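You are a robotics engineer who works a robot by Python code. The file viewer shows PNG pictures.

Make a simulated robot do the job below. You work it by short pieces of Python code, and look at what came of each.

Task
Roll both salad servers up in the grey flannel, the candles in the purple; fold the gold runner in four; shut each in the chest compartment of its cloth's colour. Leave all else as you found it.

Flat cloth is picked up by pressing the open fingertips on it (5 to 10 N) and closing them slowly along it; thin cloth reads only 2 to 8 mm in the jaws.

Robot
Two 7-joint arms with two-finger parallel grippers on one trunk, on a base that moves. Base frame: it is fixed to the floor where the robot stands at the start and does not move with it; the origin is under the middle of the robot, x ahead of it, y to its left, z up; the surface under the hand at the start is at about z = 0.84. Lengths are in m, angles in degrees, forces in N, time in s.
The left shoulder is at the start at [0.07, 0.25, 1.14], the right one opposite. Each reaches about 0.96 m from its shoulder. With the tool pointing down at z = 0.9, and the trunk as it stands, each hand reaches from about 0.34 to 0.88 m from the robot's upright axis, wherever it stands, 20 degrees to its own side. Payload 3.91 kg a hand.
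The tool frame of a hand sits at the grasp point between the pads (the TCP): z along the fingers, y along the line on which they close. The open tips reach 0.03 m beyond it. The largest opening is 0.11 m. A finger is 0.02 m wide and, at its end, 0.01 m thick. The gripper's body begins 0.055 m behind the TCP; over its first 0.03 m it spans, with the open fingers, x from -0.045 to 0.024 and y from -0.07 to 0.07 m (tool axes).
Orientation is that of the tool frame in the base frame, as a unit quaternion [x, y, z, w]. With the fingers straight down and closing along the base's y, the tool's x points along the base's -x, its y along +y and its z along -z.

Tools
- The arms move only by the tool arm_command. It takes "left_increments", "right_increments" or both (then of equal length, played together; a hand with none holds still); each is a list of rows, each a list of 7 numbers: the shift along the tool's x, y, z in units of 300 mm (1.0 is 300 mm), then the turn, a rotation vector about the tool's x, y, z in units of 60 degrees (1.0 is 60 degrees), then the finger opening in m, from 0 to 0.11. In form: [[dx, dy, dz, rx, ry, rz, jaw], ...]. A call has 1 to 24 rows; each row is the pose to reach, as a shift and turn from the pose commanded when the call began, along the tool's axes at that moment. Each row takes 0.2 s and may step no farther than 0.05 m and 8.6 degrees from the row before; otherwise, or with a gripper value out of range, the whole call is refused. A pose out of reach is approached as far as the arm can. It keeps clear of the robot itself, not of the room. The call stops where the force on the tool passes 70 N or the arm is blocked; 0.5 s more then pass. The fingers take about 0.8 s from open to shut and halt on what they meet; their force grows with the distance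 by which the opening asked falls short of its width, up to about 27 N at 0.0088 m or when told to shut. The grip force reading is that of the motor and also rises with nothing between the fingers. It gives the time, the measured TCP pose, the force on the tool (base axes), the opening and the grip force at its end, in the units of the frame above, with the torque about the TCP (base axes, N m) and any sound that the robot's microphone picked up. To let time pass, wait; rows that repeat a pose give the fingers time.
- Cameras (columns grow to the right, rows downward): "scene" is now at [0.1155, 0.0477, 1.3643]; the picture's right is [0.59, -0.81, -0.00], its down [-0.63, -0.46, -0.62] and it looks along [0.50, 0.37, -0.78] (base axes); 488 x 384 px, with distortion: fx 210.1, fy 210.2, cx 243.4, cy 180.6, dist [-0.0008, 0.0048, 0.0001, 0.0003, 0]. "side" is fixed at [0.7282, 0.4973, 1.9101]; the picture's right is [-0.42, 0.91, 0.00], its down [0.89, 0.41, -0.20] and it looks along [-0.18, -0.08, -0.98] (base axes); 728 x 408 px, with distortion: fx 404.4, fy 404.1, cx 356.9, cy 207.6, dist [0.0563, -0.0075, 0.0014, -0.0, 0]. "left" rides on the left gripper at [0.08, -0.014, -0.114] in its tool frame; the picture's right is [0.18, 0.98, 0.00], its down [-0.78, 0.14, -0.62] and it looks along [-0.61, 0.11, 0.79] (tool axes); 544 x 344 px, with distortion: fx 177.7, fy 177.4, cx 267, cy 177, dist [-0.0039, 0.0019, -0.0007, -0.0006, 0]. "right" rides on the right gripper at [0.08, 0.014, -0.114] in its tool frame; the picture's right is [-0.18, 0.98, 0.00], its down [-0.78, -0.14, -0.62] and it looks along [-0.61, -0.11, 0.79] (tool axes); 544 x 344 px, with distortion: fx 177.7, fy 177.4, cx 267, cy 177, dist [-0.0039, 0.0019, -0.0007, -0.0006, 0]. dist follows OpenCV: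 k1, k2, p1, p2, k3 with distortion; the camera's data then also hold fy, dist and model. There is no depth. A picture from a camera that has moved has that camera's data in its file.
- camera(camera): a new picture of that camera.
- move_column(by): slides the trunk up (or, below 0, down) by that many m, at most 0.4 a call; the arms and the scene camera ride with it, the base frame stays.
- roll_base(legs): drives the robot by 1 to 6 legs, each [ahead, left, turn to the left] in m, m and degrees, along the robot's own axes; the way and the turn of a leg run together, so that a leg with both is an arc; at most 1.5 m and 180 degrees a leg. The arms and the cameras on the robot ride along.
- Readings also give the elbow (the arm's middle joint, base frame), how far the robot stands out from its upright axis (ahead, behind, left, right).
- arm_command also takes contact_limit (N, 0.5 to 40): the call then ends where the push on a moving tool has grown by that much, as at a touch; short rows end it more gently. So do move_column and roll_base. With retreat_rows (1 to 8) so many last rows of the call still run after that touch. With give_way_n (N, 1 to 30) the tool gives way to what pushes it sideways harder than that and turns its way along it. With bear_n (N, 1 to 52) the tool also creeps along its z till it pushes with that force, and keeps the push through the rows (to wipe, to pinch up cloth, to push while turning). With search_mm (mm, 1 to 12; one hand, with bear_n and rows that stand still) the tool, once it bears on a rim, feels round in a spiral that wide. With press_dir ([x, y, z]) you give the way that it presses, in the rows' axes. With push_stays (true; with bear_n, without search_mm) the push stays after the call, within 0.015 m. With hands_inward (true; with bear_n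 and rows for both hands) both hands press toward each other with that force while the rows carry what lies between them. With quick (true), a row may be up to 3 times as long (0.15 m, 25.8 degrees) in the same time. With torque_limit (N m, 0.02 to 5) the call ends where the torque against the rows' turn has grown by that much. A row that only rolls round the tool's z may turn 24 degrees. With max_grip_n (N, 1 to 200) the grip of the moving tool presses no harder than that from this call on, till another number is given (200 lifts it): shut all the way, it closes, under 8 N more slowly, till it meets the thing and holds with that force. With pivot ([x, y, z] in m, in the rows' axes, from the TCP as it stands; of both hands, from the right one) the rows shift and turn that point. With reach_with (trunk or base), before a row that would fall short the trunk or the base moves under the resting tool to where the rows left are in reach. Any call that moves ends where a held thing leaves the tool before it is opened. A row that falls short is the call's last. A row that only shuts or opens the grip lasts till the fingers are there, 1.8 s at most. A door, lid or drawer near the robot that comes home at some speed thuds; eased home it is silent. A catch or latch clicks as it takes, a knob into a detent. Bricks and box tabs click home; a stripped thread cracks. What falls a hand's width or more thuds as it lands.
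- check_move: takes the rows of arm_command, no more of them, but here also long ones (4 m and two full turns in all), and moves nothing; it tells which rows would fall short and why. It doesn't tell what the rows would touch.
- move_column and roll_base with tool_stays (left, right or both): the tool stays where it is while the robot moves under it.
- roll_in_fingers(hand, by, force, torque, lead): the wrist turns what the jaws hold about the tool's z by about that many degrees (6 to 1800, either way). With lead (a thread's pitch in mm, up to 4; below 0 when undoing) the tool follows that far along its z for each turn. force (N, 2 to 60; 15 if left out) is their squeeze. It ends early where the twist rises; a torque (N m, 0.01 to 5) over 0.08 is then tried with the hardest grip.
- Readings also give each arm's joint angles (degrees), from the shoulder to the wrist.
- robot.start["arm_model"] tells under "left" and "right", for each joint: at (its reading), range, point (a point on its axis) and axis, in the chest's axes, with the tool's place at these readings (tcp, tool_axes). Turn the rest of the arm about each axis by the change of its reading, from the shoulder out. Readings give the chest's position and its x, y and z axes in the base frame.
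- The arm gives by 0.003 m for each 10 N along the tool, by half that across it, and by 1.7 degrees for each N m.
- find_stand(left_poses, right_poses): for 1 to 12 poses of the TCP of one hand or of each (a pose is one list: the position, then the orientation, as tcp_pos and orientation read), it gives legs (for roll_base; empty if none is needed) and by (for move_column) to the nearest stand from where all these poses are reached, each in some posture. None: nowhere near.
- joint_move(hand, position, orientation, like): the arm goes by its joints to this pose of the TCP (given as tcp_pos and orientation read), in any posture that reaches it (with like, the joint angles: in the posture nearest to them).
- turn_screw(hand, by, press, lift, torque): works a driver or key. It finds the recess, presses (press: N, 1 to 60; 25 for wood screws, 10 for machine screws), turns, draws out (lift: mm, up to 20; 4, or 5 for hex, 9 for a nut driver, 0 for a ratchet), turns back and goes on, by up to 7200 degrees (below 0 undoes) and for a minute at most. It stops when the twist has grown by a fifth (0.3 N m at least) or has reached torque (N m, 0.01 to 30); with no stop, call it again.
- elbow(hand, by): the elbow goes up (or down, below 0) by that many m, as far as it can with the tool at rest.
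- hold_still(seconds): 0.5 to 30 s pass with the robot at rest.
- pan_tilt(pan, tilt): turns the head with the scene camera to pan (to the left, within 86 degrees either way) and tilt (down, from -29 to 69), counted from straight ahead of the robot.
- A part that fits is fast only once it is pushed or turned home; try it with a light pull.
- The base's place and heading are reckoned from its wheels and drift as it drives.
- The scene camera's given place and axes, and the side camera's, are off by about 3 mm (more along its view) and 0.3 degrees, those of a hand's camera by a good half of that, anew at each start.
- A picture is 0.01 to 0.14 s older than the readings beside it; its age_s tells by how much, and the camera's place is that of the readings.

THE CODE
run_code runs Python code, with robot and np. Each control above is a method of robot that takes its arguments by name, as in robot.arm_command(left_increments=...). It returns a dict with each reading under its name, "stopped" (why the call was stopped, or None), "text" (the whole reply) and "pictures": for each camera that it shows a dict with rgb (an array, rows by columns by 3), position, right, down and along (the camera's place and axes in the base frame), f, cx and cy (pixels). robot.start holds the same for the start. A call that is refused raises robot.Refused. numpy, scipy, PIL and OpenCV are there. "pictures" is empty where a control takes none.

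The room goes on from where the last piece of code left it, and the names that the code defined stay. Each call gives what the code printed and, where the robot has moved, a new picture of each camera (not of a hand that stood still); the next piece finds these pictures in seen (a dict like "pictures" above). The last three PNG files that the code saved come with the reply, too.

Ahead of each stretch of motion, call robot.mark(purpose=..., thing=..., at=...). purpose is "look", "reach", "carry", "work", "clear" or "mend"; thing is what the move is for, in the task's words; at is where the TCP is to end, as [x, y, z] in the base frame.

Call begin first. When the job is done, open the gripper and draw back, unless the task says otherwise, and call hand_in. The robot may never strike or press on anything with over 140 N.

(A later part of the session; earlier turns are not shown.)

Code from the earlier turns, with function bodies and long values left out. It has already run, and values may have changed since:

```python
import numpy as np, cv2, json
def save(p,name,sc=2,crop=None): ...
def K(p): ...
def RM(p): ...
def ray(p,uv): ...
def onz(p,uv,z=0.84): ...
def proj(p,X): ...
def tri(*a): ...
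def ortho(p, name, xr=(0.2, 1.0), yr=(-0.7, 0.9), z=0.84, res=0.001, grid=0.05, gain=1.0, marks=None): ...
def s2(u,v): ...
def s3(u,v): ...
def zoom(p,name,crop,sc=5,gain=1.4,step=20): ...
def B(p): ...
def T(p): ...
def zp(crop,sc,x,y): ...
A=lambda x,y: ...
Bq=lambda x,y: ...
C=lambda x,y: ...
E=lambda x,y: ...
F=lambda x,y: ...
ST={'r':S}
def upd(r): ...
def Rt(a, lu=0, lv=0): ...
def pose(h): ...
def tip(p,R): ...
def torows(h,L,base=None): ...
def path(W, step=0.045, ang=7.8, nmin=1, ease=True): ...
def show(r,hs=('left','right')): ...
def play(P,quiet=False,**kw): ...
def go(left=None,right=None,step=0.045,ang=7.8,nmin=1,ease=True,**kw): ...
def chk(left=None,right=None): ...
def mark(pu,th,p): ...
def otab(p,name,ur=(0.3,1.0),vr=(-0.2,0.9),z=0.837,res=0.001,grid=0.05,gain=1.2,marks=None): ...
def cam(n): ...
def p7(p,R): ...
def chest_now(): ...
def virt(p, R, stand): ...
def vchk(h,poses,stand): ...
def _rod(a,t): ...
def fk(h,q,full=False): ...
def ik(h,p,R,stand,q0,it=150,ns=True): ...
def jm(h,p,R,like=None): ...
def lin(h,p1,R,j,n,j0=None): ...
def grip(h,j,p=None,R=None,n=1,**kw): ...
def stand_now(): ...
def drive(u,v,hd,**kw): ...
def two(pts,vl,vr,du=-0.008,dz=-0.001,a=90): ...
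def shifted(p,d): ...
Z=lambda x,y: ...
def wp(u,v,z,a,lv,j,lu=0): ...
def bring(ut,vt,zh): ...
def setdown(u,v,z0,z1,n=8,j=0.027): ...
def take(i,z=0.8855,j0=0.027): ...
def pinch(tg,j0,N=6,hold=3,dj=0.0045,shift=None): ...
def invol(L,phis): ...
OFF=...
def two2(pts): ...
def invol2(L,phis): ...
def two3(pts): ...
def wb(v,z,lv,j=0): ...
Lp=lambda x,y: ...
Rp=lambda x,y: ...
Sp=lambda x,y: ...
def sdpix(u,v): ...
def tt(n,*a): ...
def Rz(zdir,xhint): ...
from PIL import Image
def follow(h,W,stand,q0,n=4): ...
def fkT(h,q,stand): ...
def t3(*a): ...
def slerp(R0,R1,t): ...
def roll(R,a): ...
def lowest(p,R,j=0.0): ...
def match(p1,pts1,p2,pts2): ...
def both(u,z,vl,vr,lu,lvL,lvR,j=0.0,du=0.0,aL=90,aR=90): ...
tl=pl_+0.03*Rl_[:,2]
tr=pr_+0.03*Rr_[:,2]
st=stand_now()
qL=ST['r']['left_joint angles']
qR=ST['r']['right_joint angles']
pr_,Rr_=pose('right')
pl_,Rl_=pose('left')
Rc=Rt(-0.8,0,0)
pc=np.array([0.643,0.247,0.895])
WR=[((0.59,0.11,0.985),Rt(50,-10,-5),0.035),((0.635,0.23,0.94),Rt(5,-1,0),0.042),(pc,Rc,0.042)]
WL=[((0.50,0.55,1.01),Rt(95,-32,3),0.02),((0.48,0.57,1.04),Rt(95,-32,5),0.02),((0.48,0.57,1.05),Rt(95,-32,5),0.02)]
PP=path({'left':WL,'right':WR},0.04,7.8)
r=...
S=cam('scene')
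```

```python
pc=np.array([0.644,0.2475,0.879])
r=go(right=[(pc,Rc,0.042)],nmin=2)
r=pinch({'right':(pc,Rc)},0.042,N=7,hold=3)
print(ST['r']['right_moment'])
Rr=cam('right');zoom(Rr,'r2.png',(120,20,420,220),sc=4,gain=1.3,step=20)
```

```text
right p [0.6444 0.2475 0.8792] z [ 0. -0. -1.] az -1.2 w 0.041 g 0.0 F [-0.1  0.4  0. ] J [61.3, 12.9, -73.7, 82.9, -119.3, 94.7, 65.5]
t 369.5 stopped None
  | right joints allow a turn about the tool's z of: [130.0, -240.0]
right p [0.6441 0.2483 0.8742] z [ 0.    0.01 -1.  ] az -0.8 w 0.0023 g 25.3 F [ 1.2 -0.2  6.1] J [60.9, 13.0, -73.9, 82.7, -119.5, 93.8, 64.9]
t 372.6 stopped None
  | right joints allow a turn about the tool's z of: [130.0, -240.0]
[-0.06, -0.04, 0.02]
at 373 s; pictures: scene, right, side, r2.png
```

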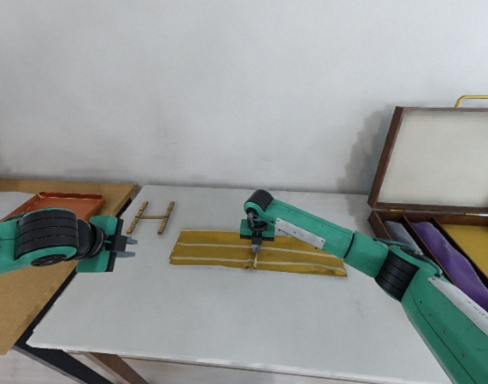

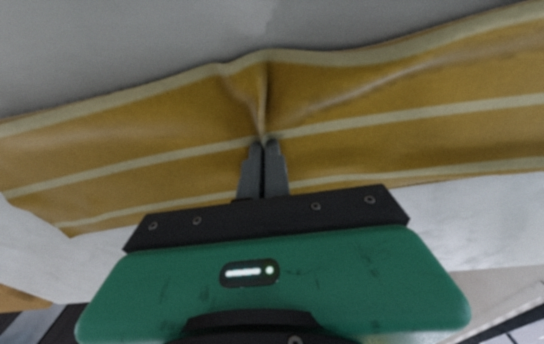

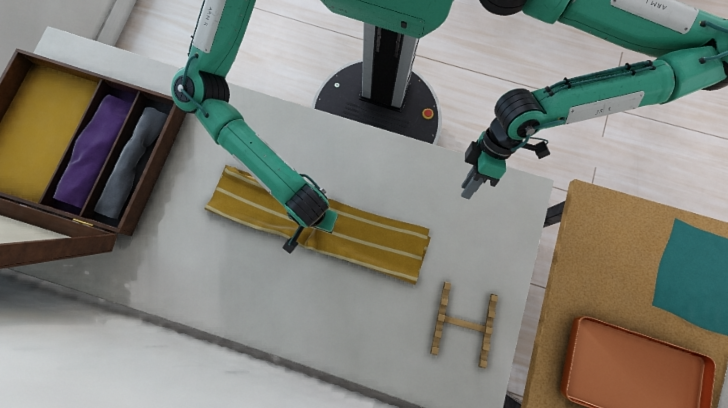

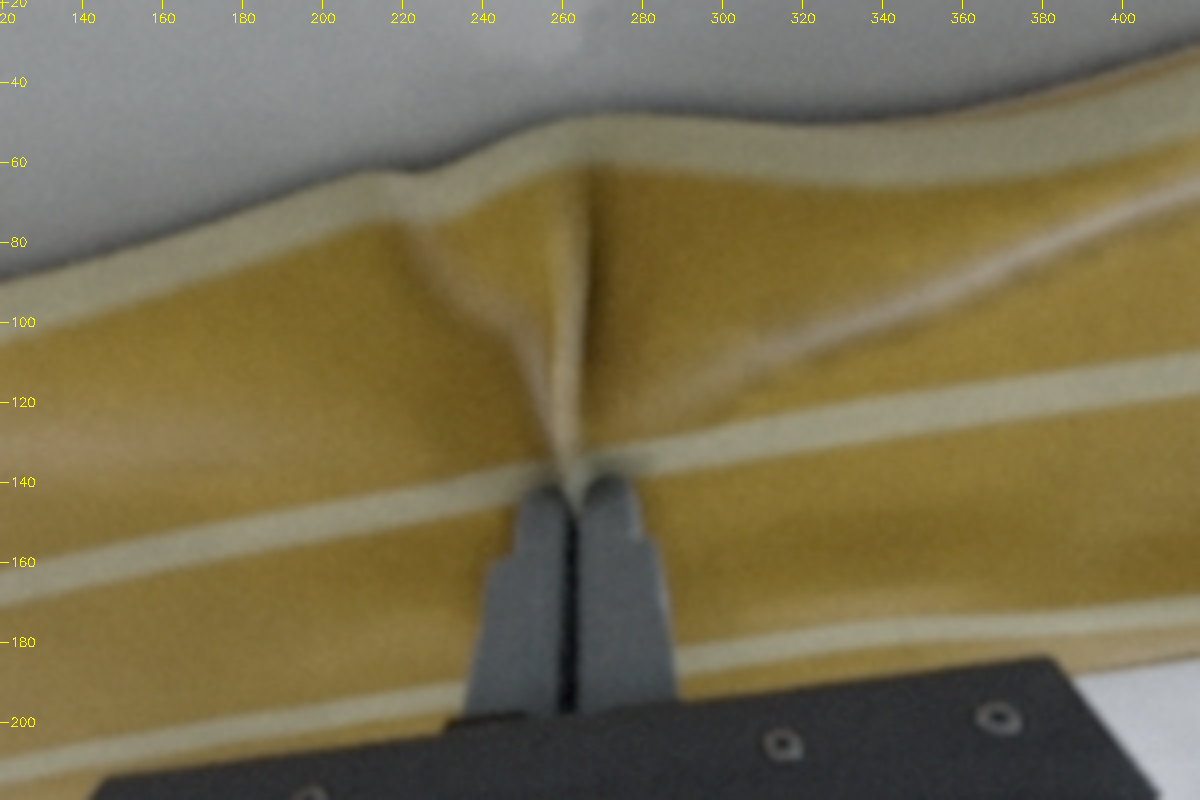

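```python
D=shifted(cam('side'),OFF);otab(D,'d.png',(0.52,0.78),(-0.1,0.6),z=0.845,res=0.0005)
S=cam('scene');zoom(S,'s.png',(160,215,360,285),sc=7,gain=1.4,step=10)
Lc=cam('left');zoom(Lc,'l.png',(220,70,340,210),sc=7,gain=1.2,step=10)
```

```text
at 373 s; pictures: d.png, s.png, l.png
```

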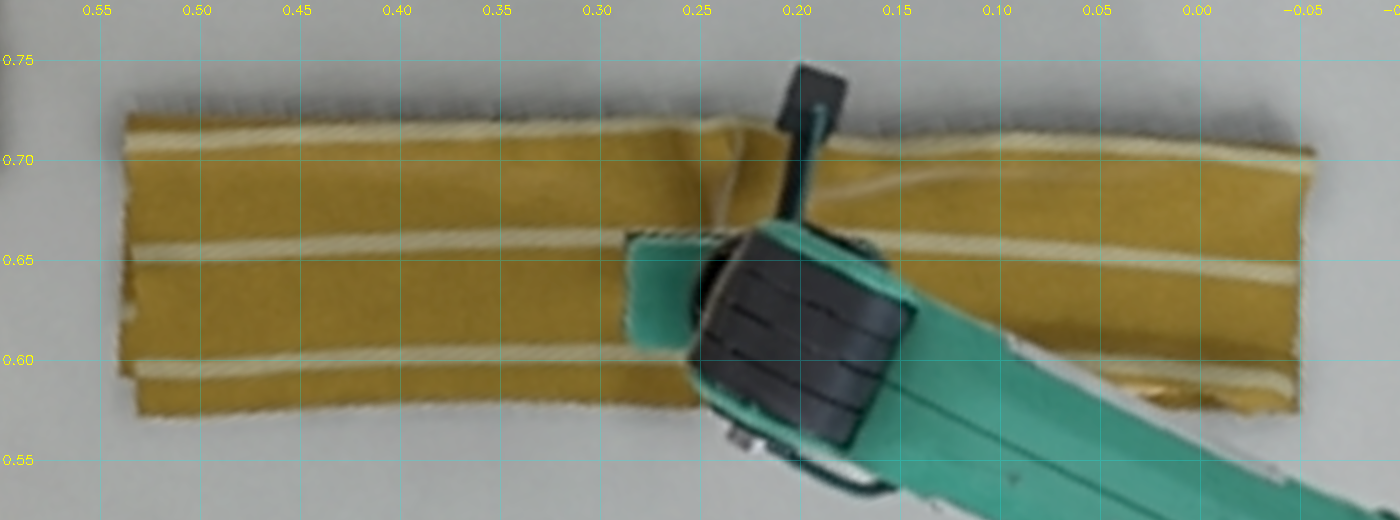

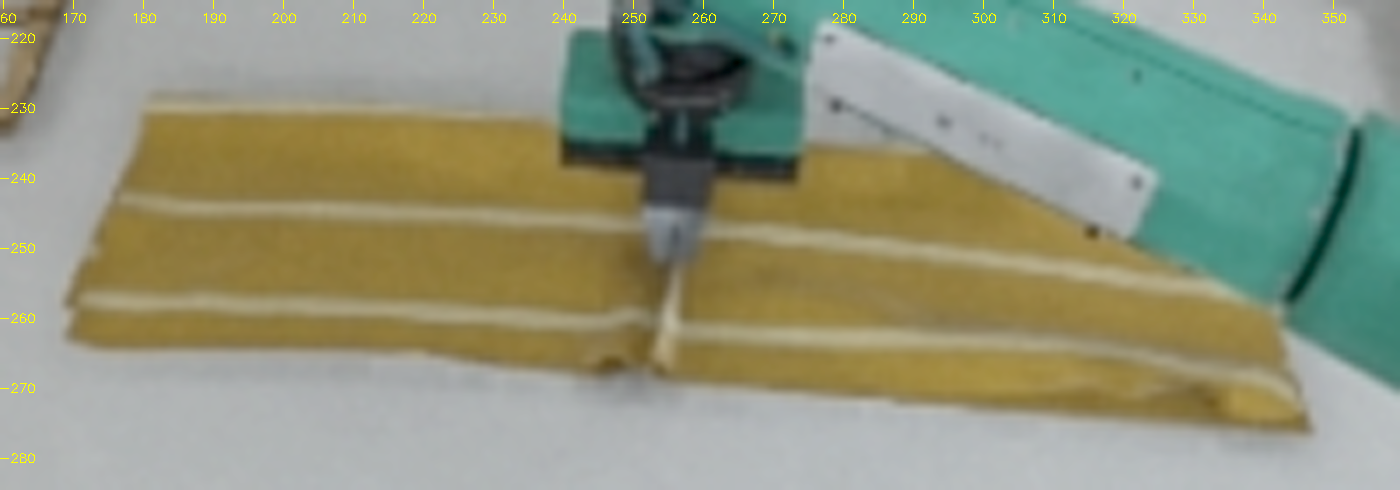

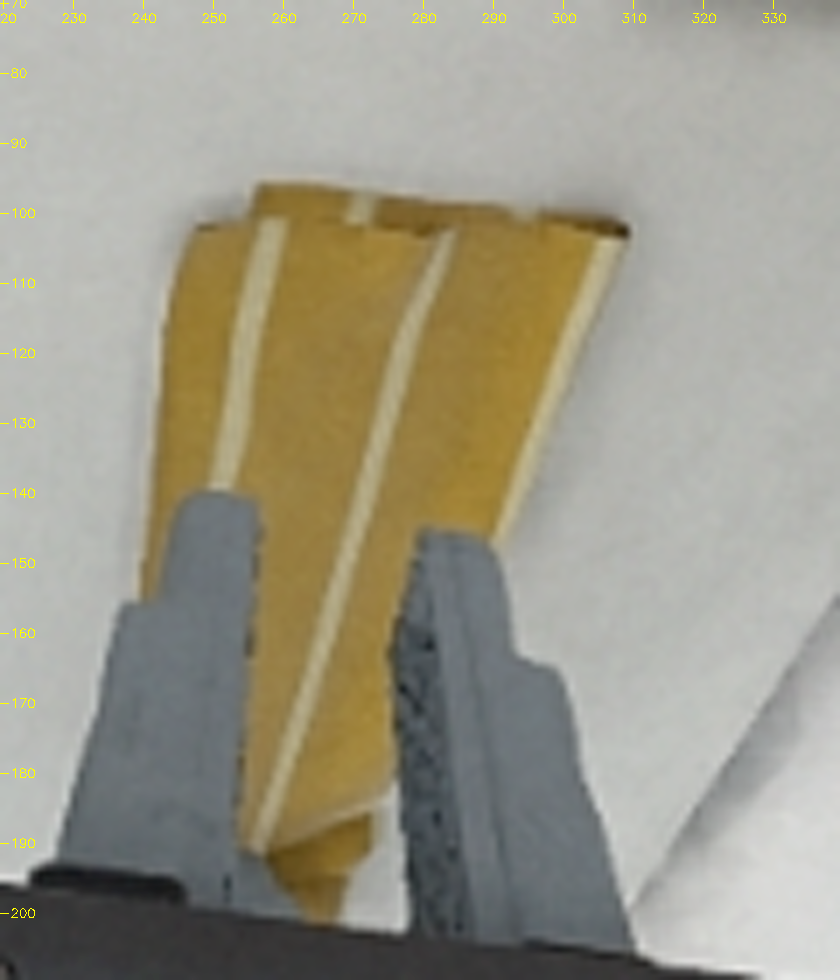

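```python
p_,R_=pose('right')
mark('work','gold runner: second fold, lifting it by the middle',(0.644,0.2475,1.22))
r=go(right=[((0.644,0.2475,0.935),Rc,0.0)],step=0.015)
S=cam('scene');zoom(S,'s.png',(180,205,340,285),sc=8,gain=1.5,step=10)
Lc=cam('left');zoom(Lc,'l.png',(200,70,340,210),sc=7,gain=1.2,step=10)
```

```text
right p [0.6438 0.2467 0.9318] z [-0.01  0.   -1.  ] az -0.8 w 0.0023 g 25.6 F [ 0.1  0.4 -0.1] J [64.7, 13.4, -71.4, 85.7, -115.5, 99.2, 66.6]
t 374.2 stopped None
  | right joints allow a turn about the tool's z of: [120.0, -240.0]
at 374 s; pictures: scene, right, side, s.png, l.png
```

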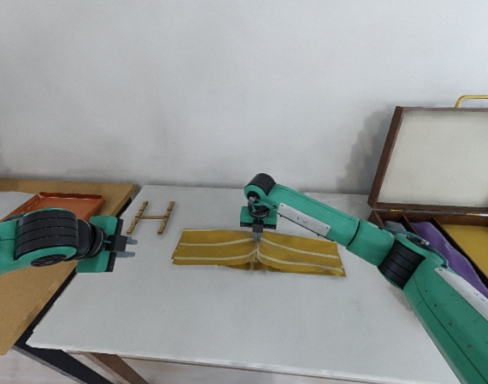

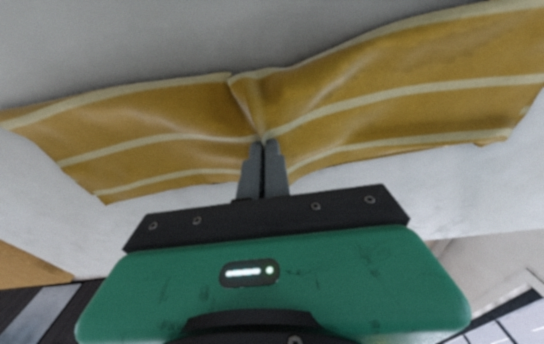

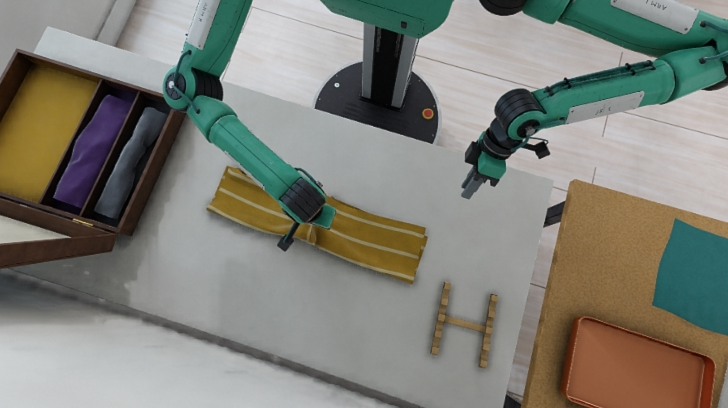

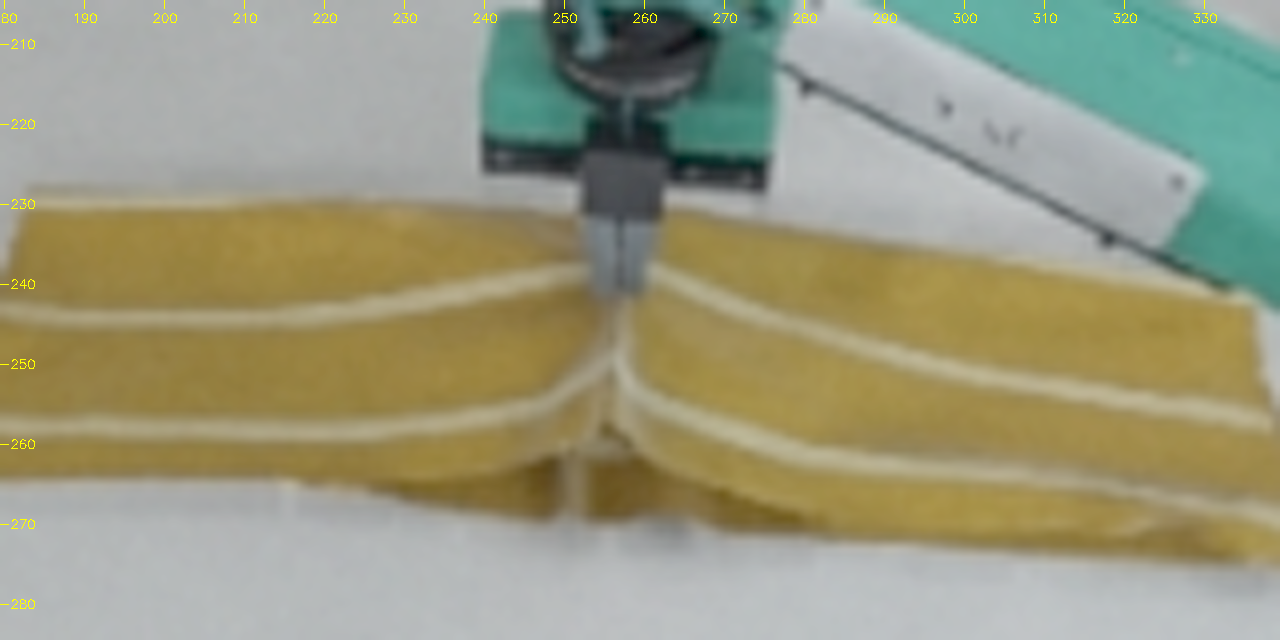

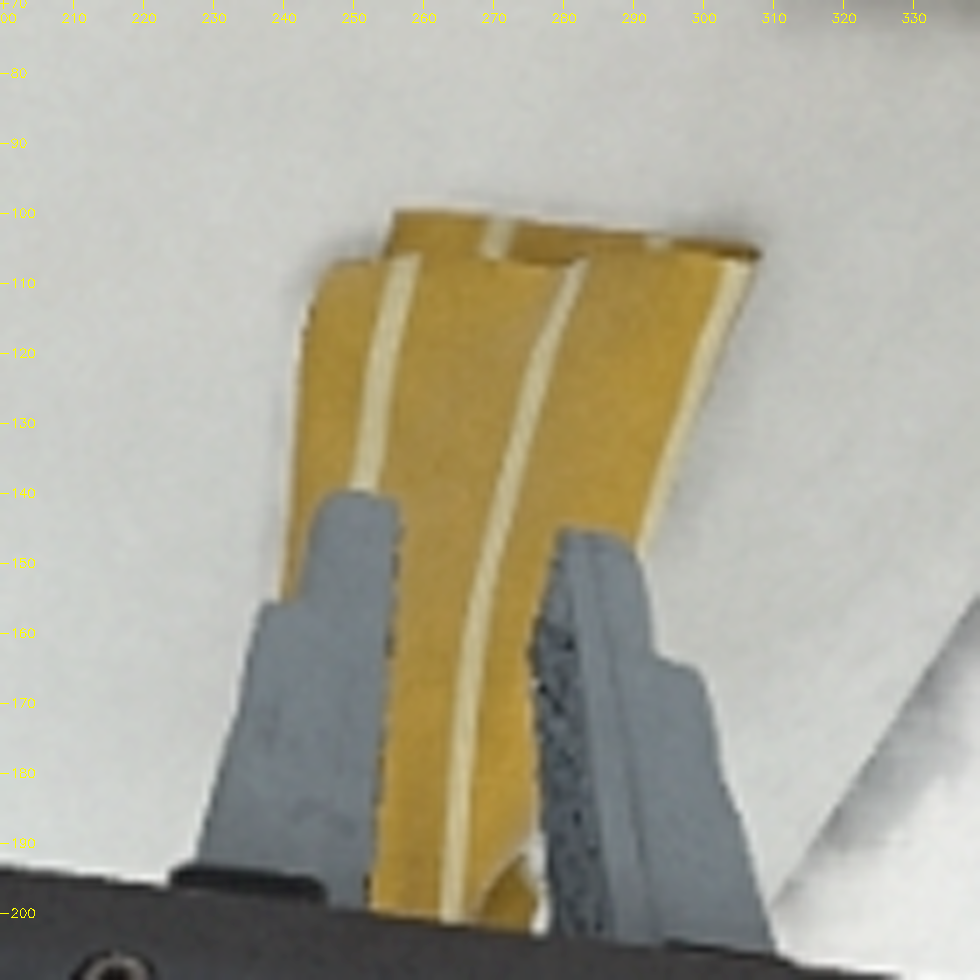

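```python
mark('mend','gold runner: pinch both layers at the middle',(0.644,0.2475,0.875))
r=go(right=[((0.644,0.2475,0.889),Rc,0.0)],step=0.018)
r=play({'right':[(np.array([0.644,0.2475,0.889]),Rc,0.03),(np.array([0.644,0.2475,0.889]),Rc,0.06),(np.array([0.644,0.2475,0.887]),Rc,0.085),(np.array([0.644,0.2475,0.882]),Rc,0.085),(np.array([0.644,0.2475,0.879]),Rc,0.085)]})
S=cam('scene');zoom(S,'s.png',(160,215,360,285),sc=7,gain=1.4,step=10)
Rr=cam('right');zoom(Rr,'r2.png',(120,20,420,220),sc=4,gain=1.3,step=20)
D=shifted(cam('side'),OFF);otab(D,'d.png',(0.52,0.78),(-0.1,0.6),z=0.845,res=0.0005)
```

```text
right p [0.6444 0.2476 0.8888] z [ 0. -0. -1.] az -0.8 w 0.0023 g 25.8 F [0.  0.4 0.2] J [62.2, 13.1, -73.8, 83.5, -118.4, 95.4, 65.6]
t 375.5 stopped None
  | right joints allow a turn about the tool's z of: [130.0, -240.0]
right p [0.6443 0.2469 0.8791] z [ 0.  0. -1.] az -0.8 w 0.0851 g 0.1 F [0.  0.3 0.4] J [61.5, 13.2, -74.0, 82.9, -118.7, 94.3, 65.1]
t 377.1 stopped None
  | right joints allow a turn about the tool's z of: [130.0, -240.0]
at 377 s; pictures: scene, right, side, s.png, r2.png, d.png
```

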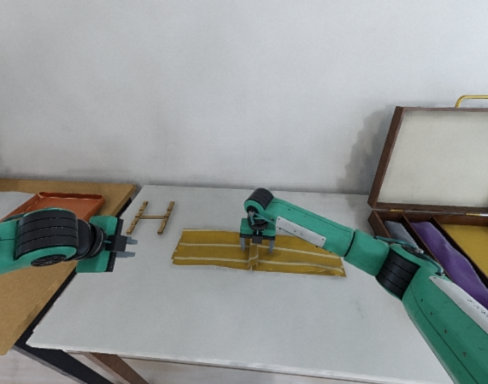

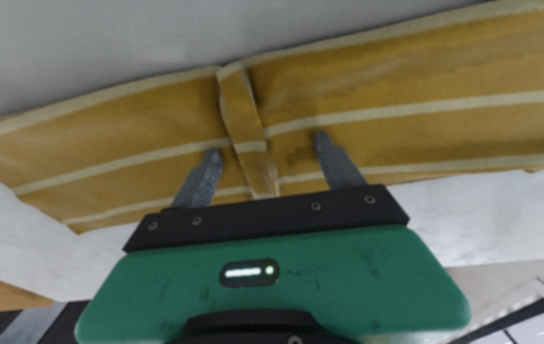

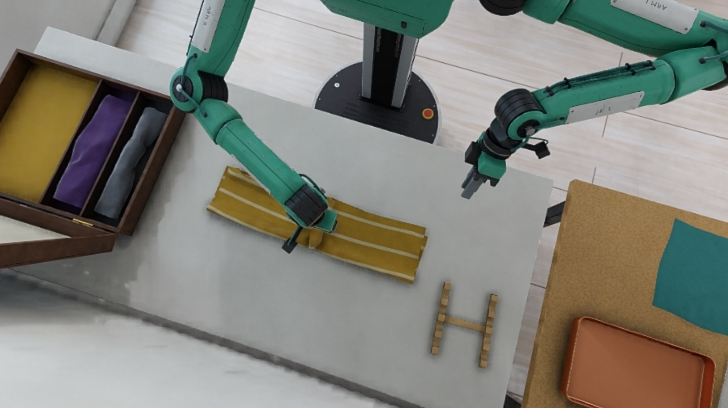

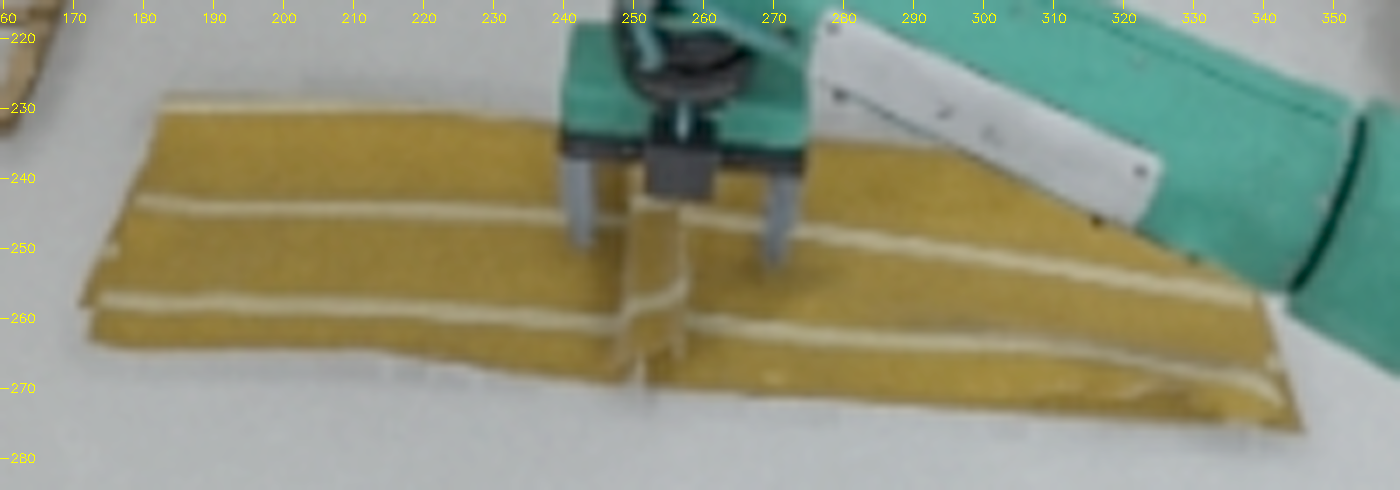

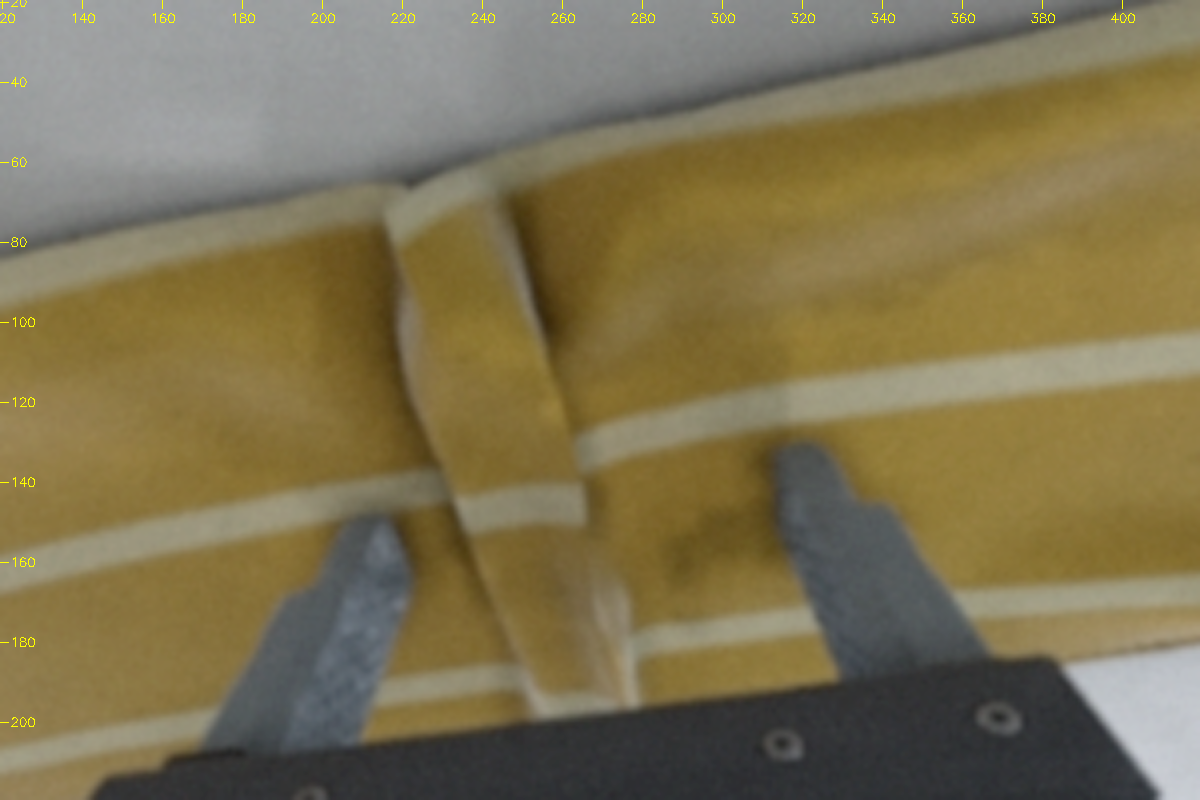

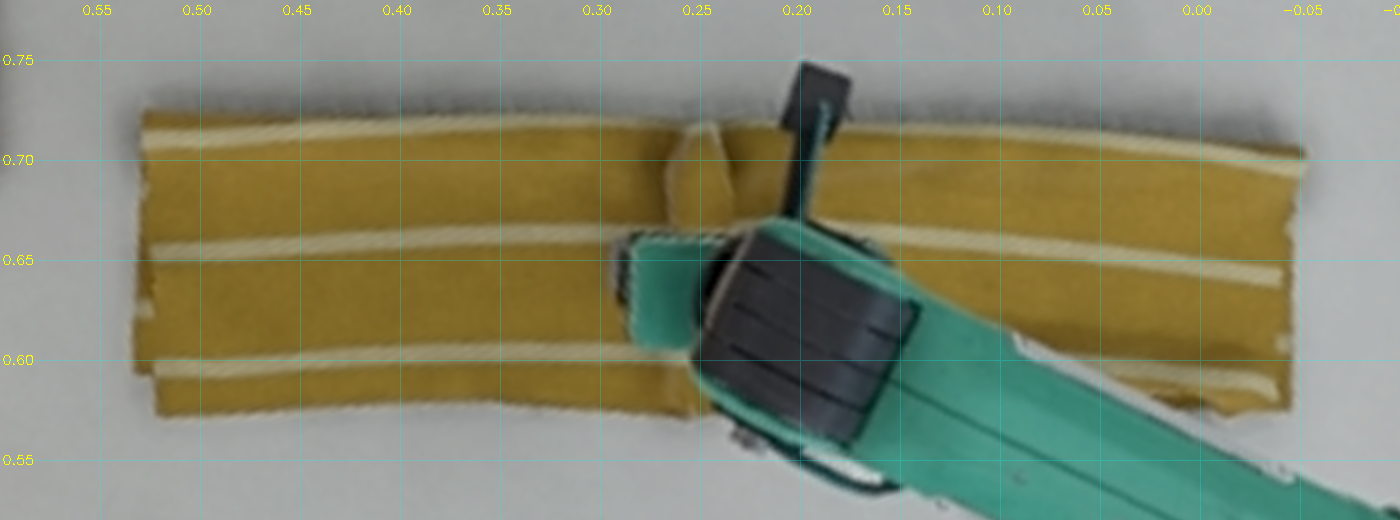

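```python
pc=np.array([0.644,0.2475,0.878])
r=pinch({'right':(pc,Rc)},0.085,N=9,hold=3,dj=0.005)
print(ST['r']['right_moment'])
S=cam('scene');zoom(S,'s.png',(160,215,360,285),sc=7,gain=1.4,step=10)
Rr=cam('right');zoom(Rr,'r2.png',(120,20,420,220),sc=4,gain=1.3,step=20)
D=shifted(cam('side'),OFF);otab(D,'d.png',(0.52,0.78),(-0.1,0.6),z=0.845,res=0.0005)
```

```text
right p [0.6441 0.2486 0.8742] z [ 0. -0. -1.] az -0.6 w 0.0072 g 6.9 F [-1.1 -1.1  8.8] J [61.4, 12.9, -74.5, 82.4, -119.0, 93.8, 64.9]
t 389.7 stopped None
  | right joints allow a turn about the tool's z of: [130.0, -240.0]
[-0.09, 0.0, 0.02]
at 390 s; pictures: scene, right, side, s.png, r2.png, d.png
```

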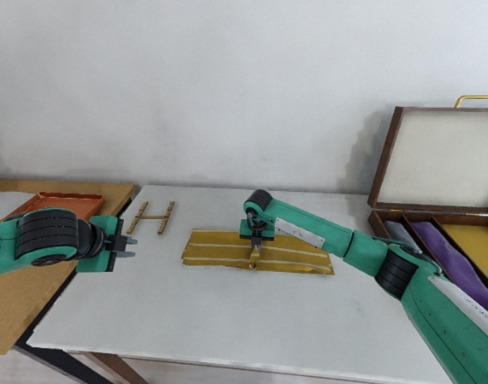

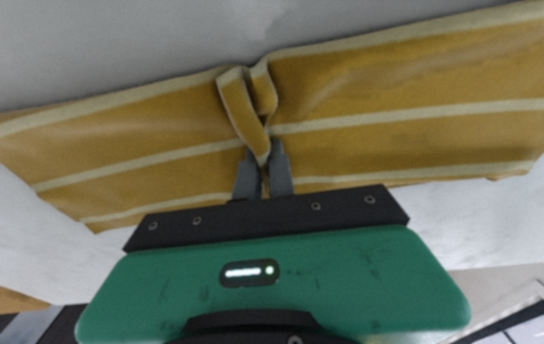

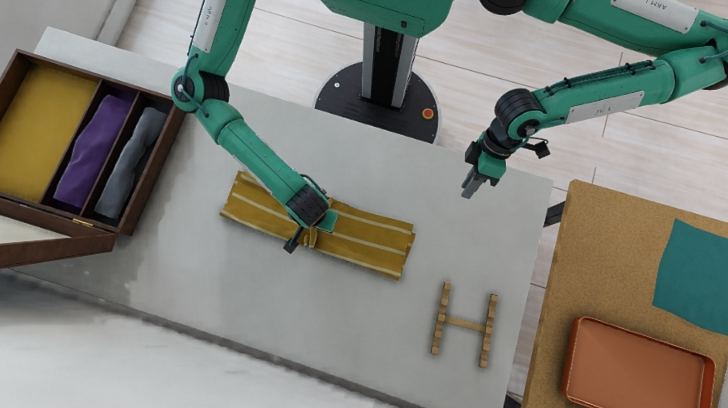

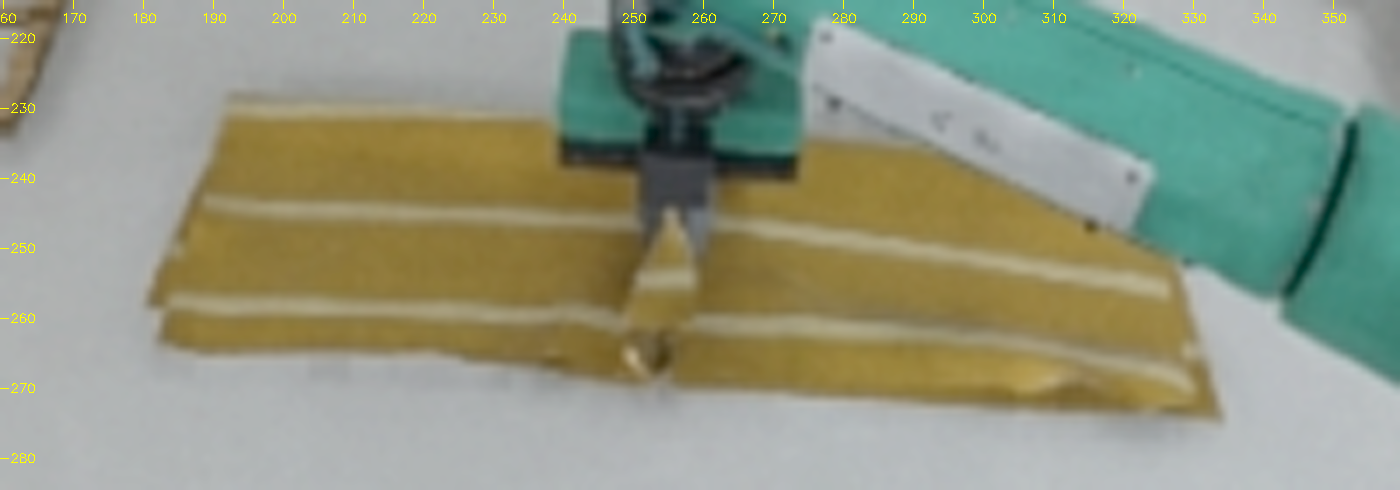

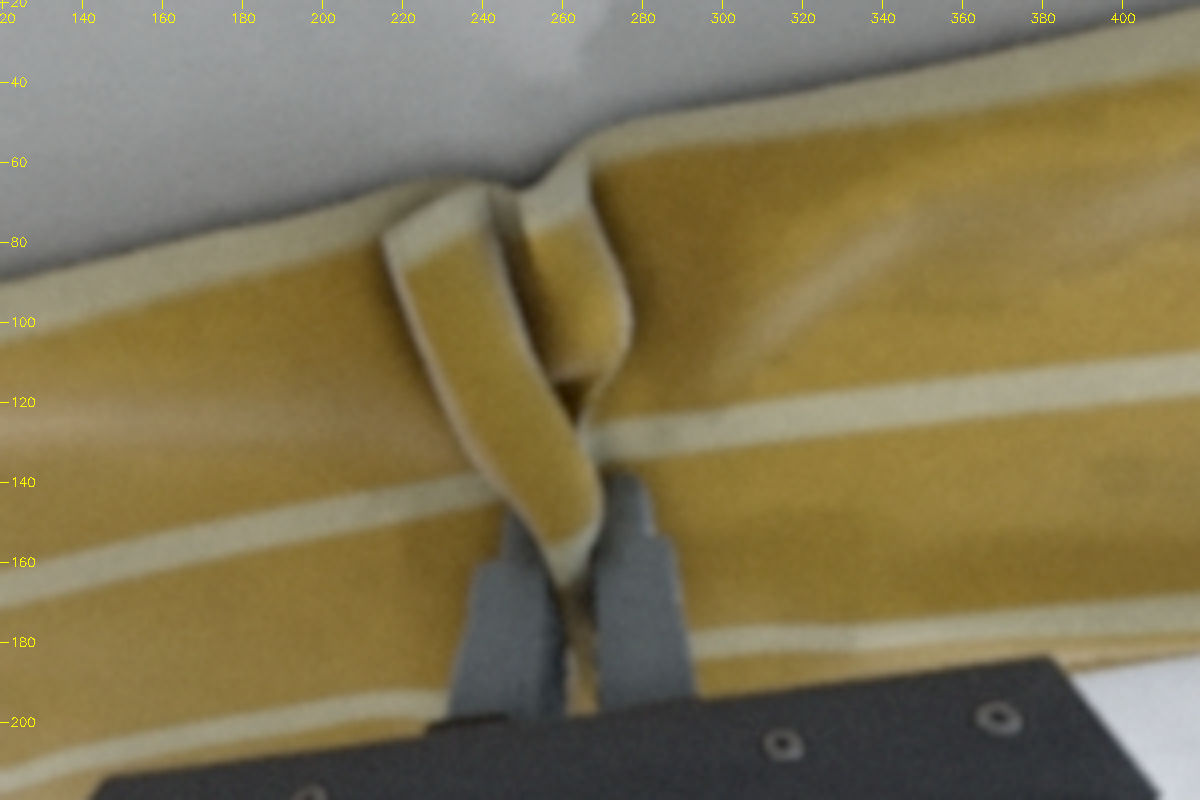

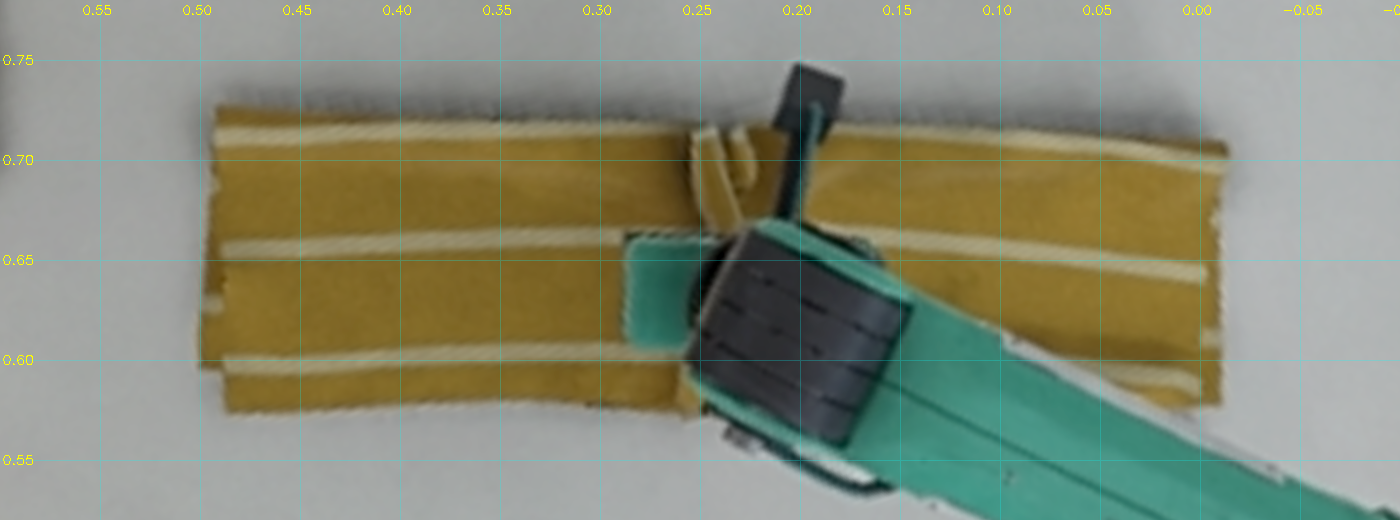

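```python
mark('work','gold runner: second fold, lifting it by the middle',(0.644,0.2475,1.17))
r=go(right=[((0.644,0.2475,0.95),Rc,0.0)],step=0.015)
S=cam('scene');zoom(S,'s.png',(180,195,340,285),sc=8,gain=1.5,step=10)
```

```text
right p [0.6436 0.247  0.9456] z [-0.01 -0.   -1.  ] az -1.2 w 0.0068 g 5.8 F [ 0.   0.2 -0.1] J [66.1, 13.4, -71.4, 86.2, -114.2, 100.3, 67.6]
t 391.5 stopped None
  | right joints allow a turn about the tool's z of: [110.0, -240.0]
at 392 s; pictures: scene, right, side, s.png
```

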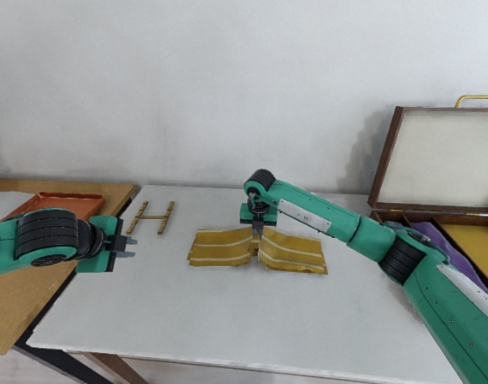

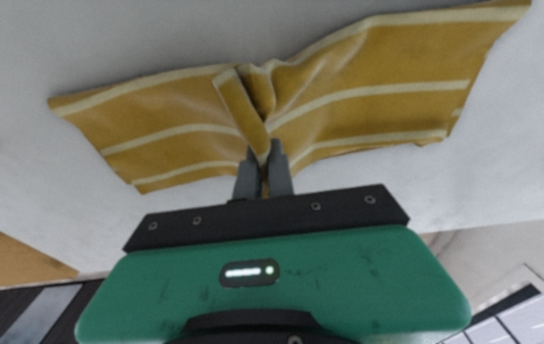

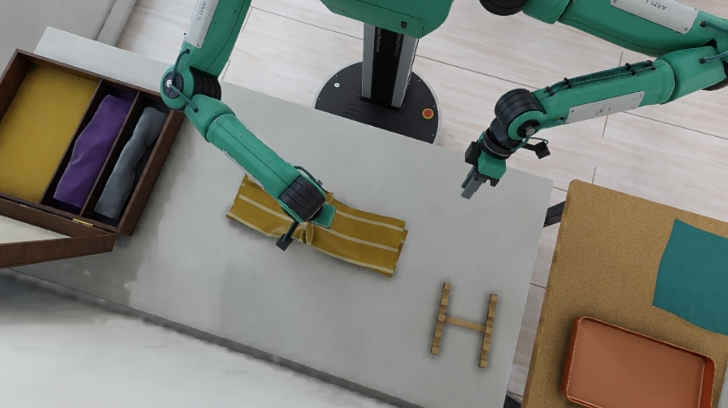

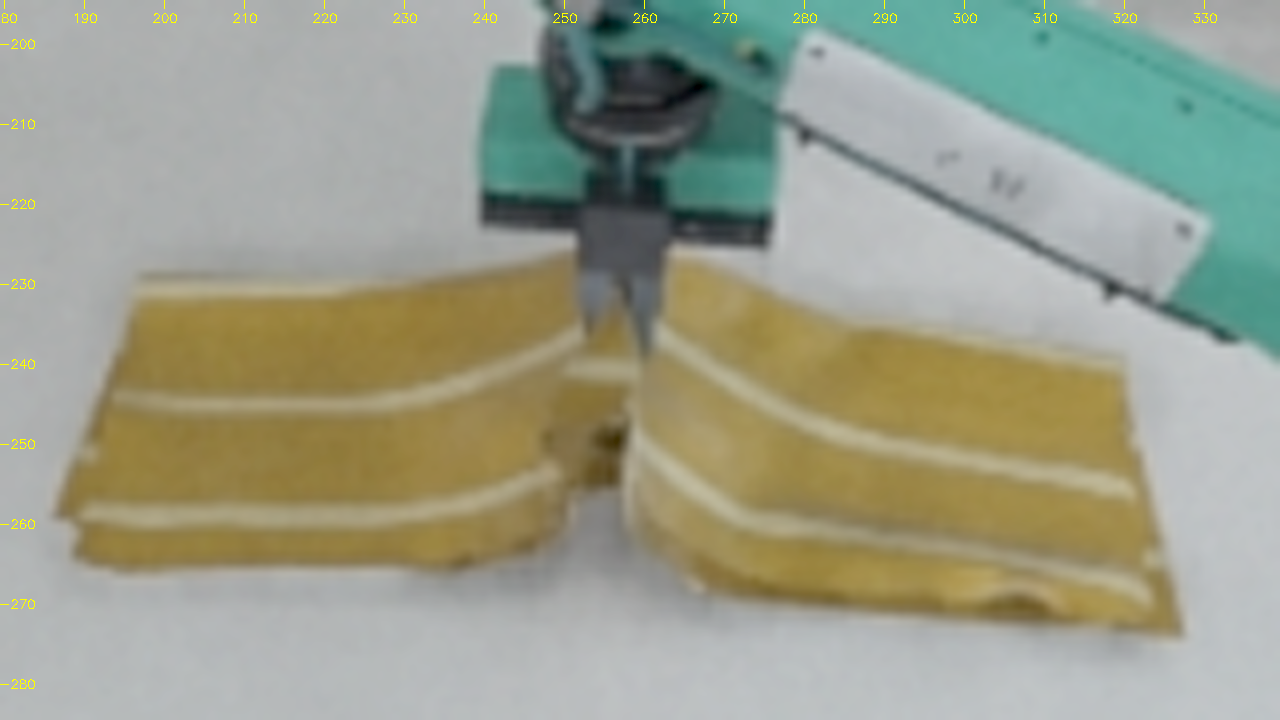

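```python
st=stand_now();qR=ST['r']['right_joint angles'];pr_,Rr_=pose('right')
WR=[((0.644,0.2475,1.12),Rc,0.0),((0.63,0.225,1.185),Rt(10,-3,0),0.0),((0.56,0.10,1.21),Rt(55,-8,0),0.0),((0.50,-0.03,1.21),Rt(90,-8,0),0.0)]
follow('right',[(pr_,Rr_)]+[w[:2] for w in WR],st,qR)
PP=path({'right':WR},0.028,6.5);print(len(PP['right']))
r=robot.check_move(right_increments=torows('right',WR));print(r['text'])
if 'every row' in r['text']:
    r=play(PP)
    S=cam('scene');Image.fromarray(S['rgb']).resize((976,768),Image.LANCZOS).save('s.png')
```

```text
[0.64 0.25 1.12] [ 106.   15. -101.   86.  -74.   85.   69.] 0.0 30 [ 0.49 -0.09  1.34]
   [0.63 0.22 1.18] [ 114.   18. -102.   90.  -70.   85.   58.] 0.0 30 [ 0.47 -0.11  1.39]
   [0.56 0.1  1.21] [ 120.   39. -101.  112.  -73.   87.   16.] 0.0 28 [ 0.39 -0.24  1.39]
   [ 0.5  -0.03  1.21] [ 124.   61. -101.  124.  -73.   93.  -28.] 0.0 20 [ 0.29 -0.35  1.35]
23
every row is in reach
right p [ 0.5003 -0.0306  1.209 ] z [ 0.14  0.   -0.99] az 90.2 w 0.0068 g 5.1 F [-0.3  0.7 -0.7] J [99.6, 60.9, -72.2, 125.3, -78.2, 105.0, -24.5]
t 397.2 stopped None
  | right joints allow a turn about the tool's z of: [200.0, -140.0]
at 397 s; pictures: scene, right, side, s.png
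```

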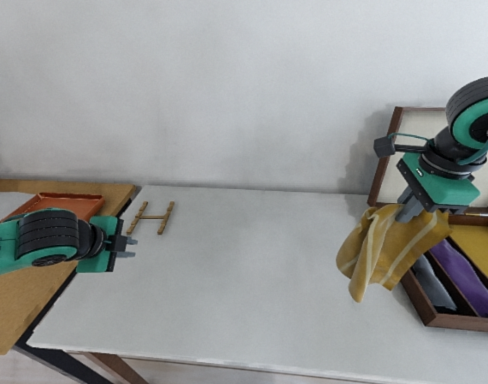

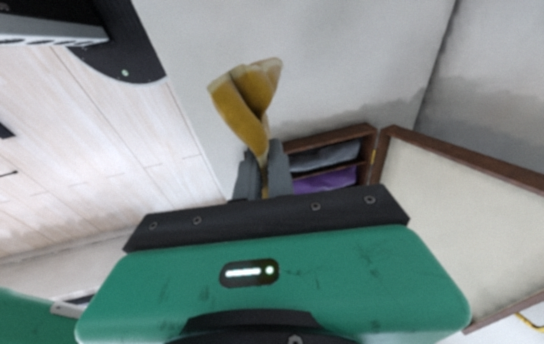

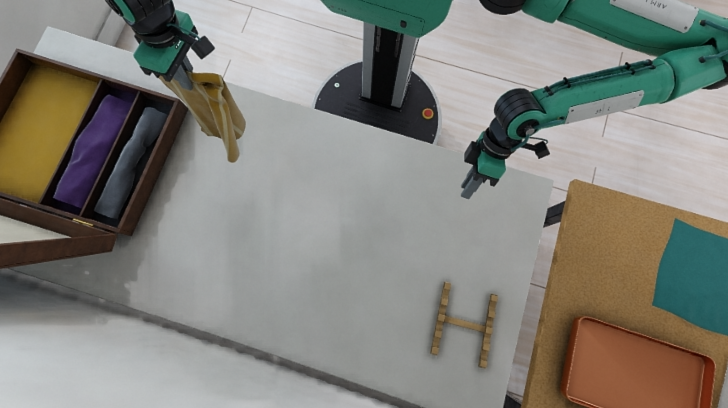

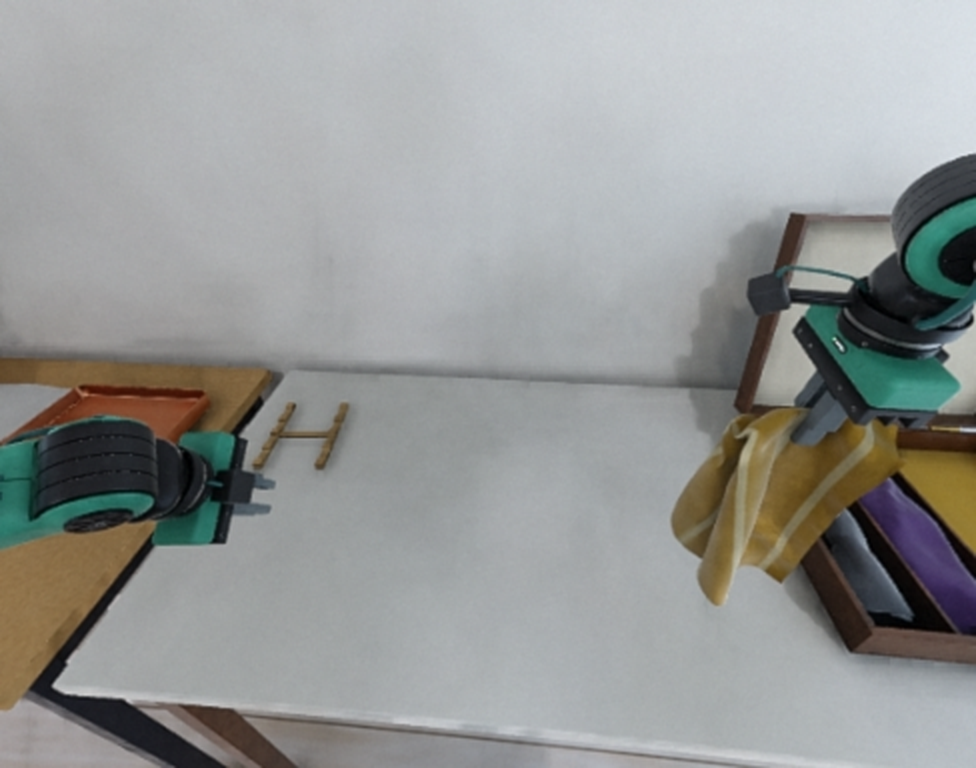

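```python
S=cam('scene');D=shifted(cam('side'),OFF);Lc=cam('left')
zoom(S,'s.png',(325,185,465,315),sc=7,gain=1.5,step=10)
zoom(D,'d.png',(150,55,260,175),sc=8,gain=1.4,step=10)
Image.fromarray(Lc['rgb']).resize((1088,688),Image.LANCZOS).save('l.png')
print(t3((S,(338,265)),(D,(234,161))),t3((S,(359,302)),(D,(240,135))))
```

```text
(array([ 0.5701, -0.004 ,  0.9055]), [0.002, 0.002]) (array([ 0.4857, -0.04  ,  0.8648]), [0.0055, 0.0055])
at 399 s; pictures: s.png, d.png, l.png
```

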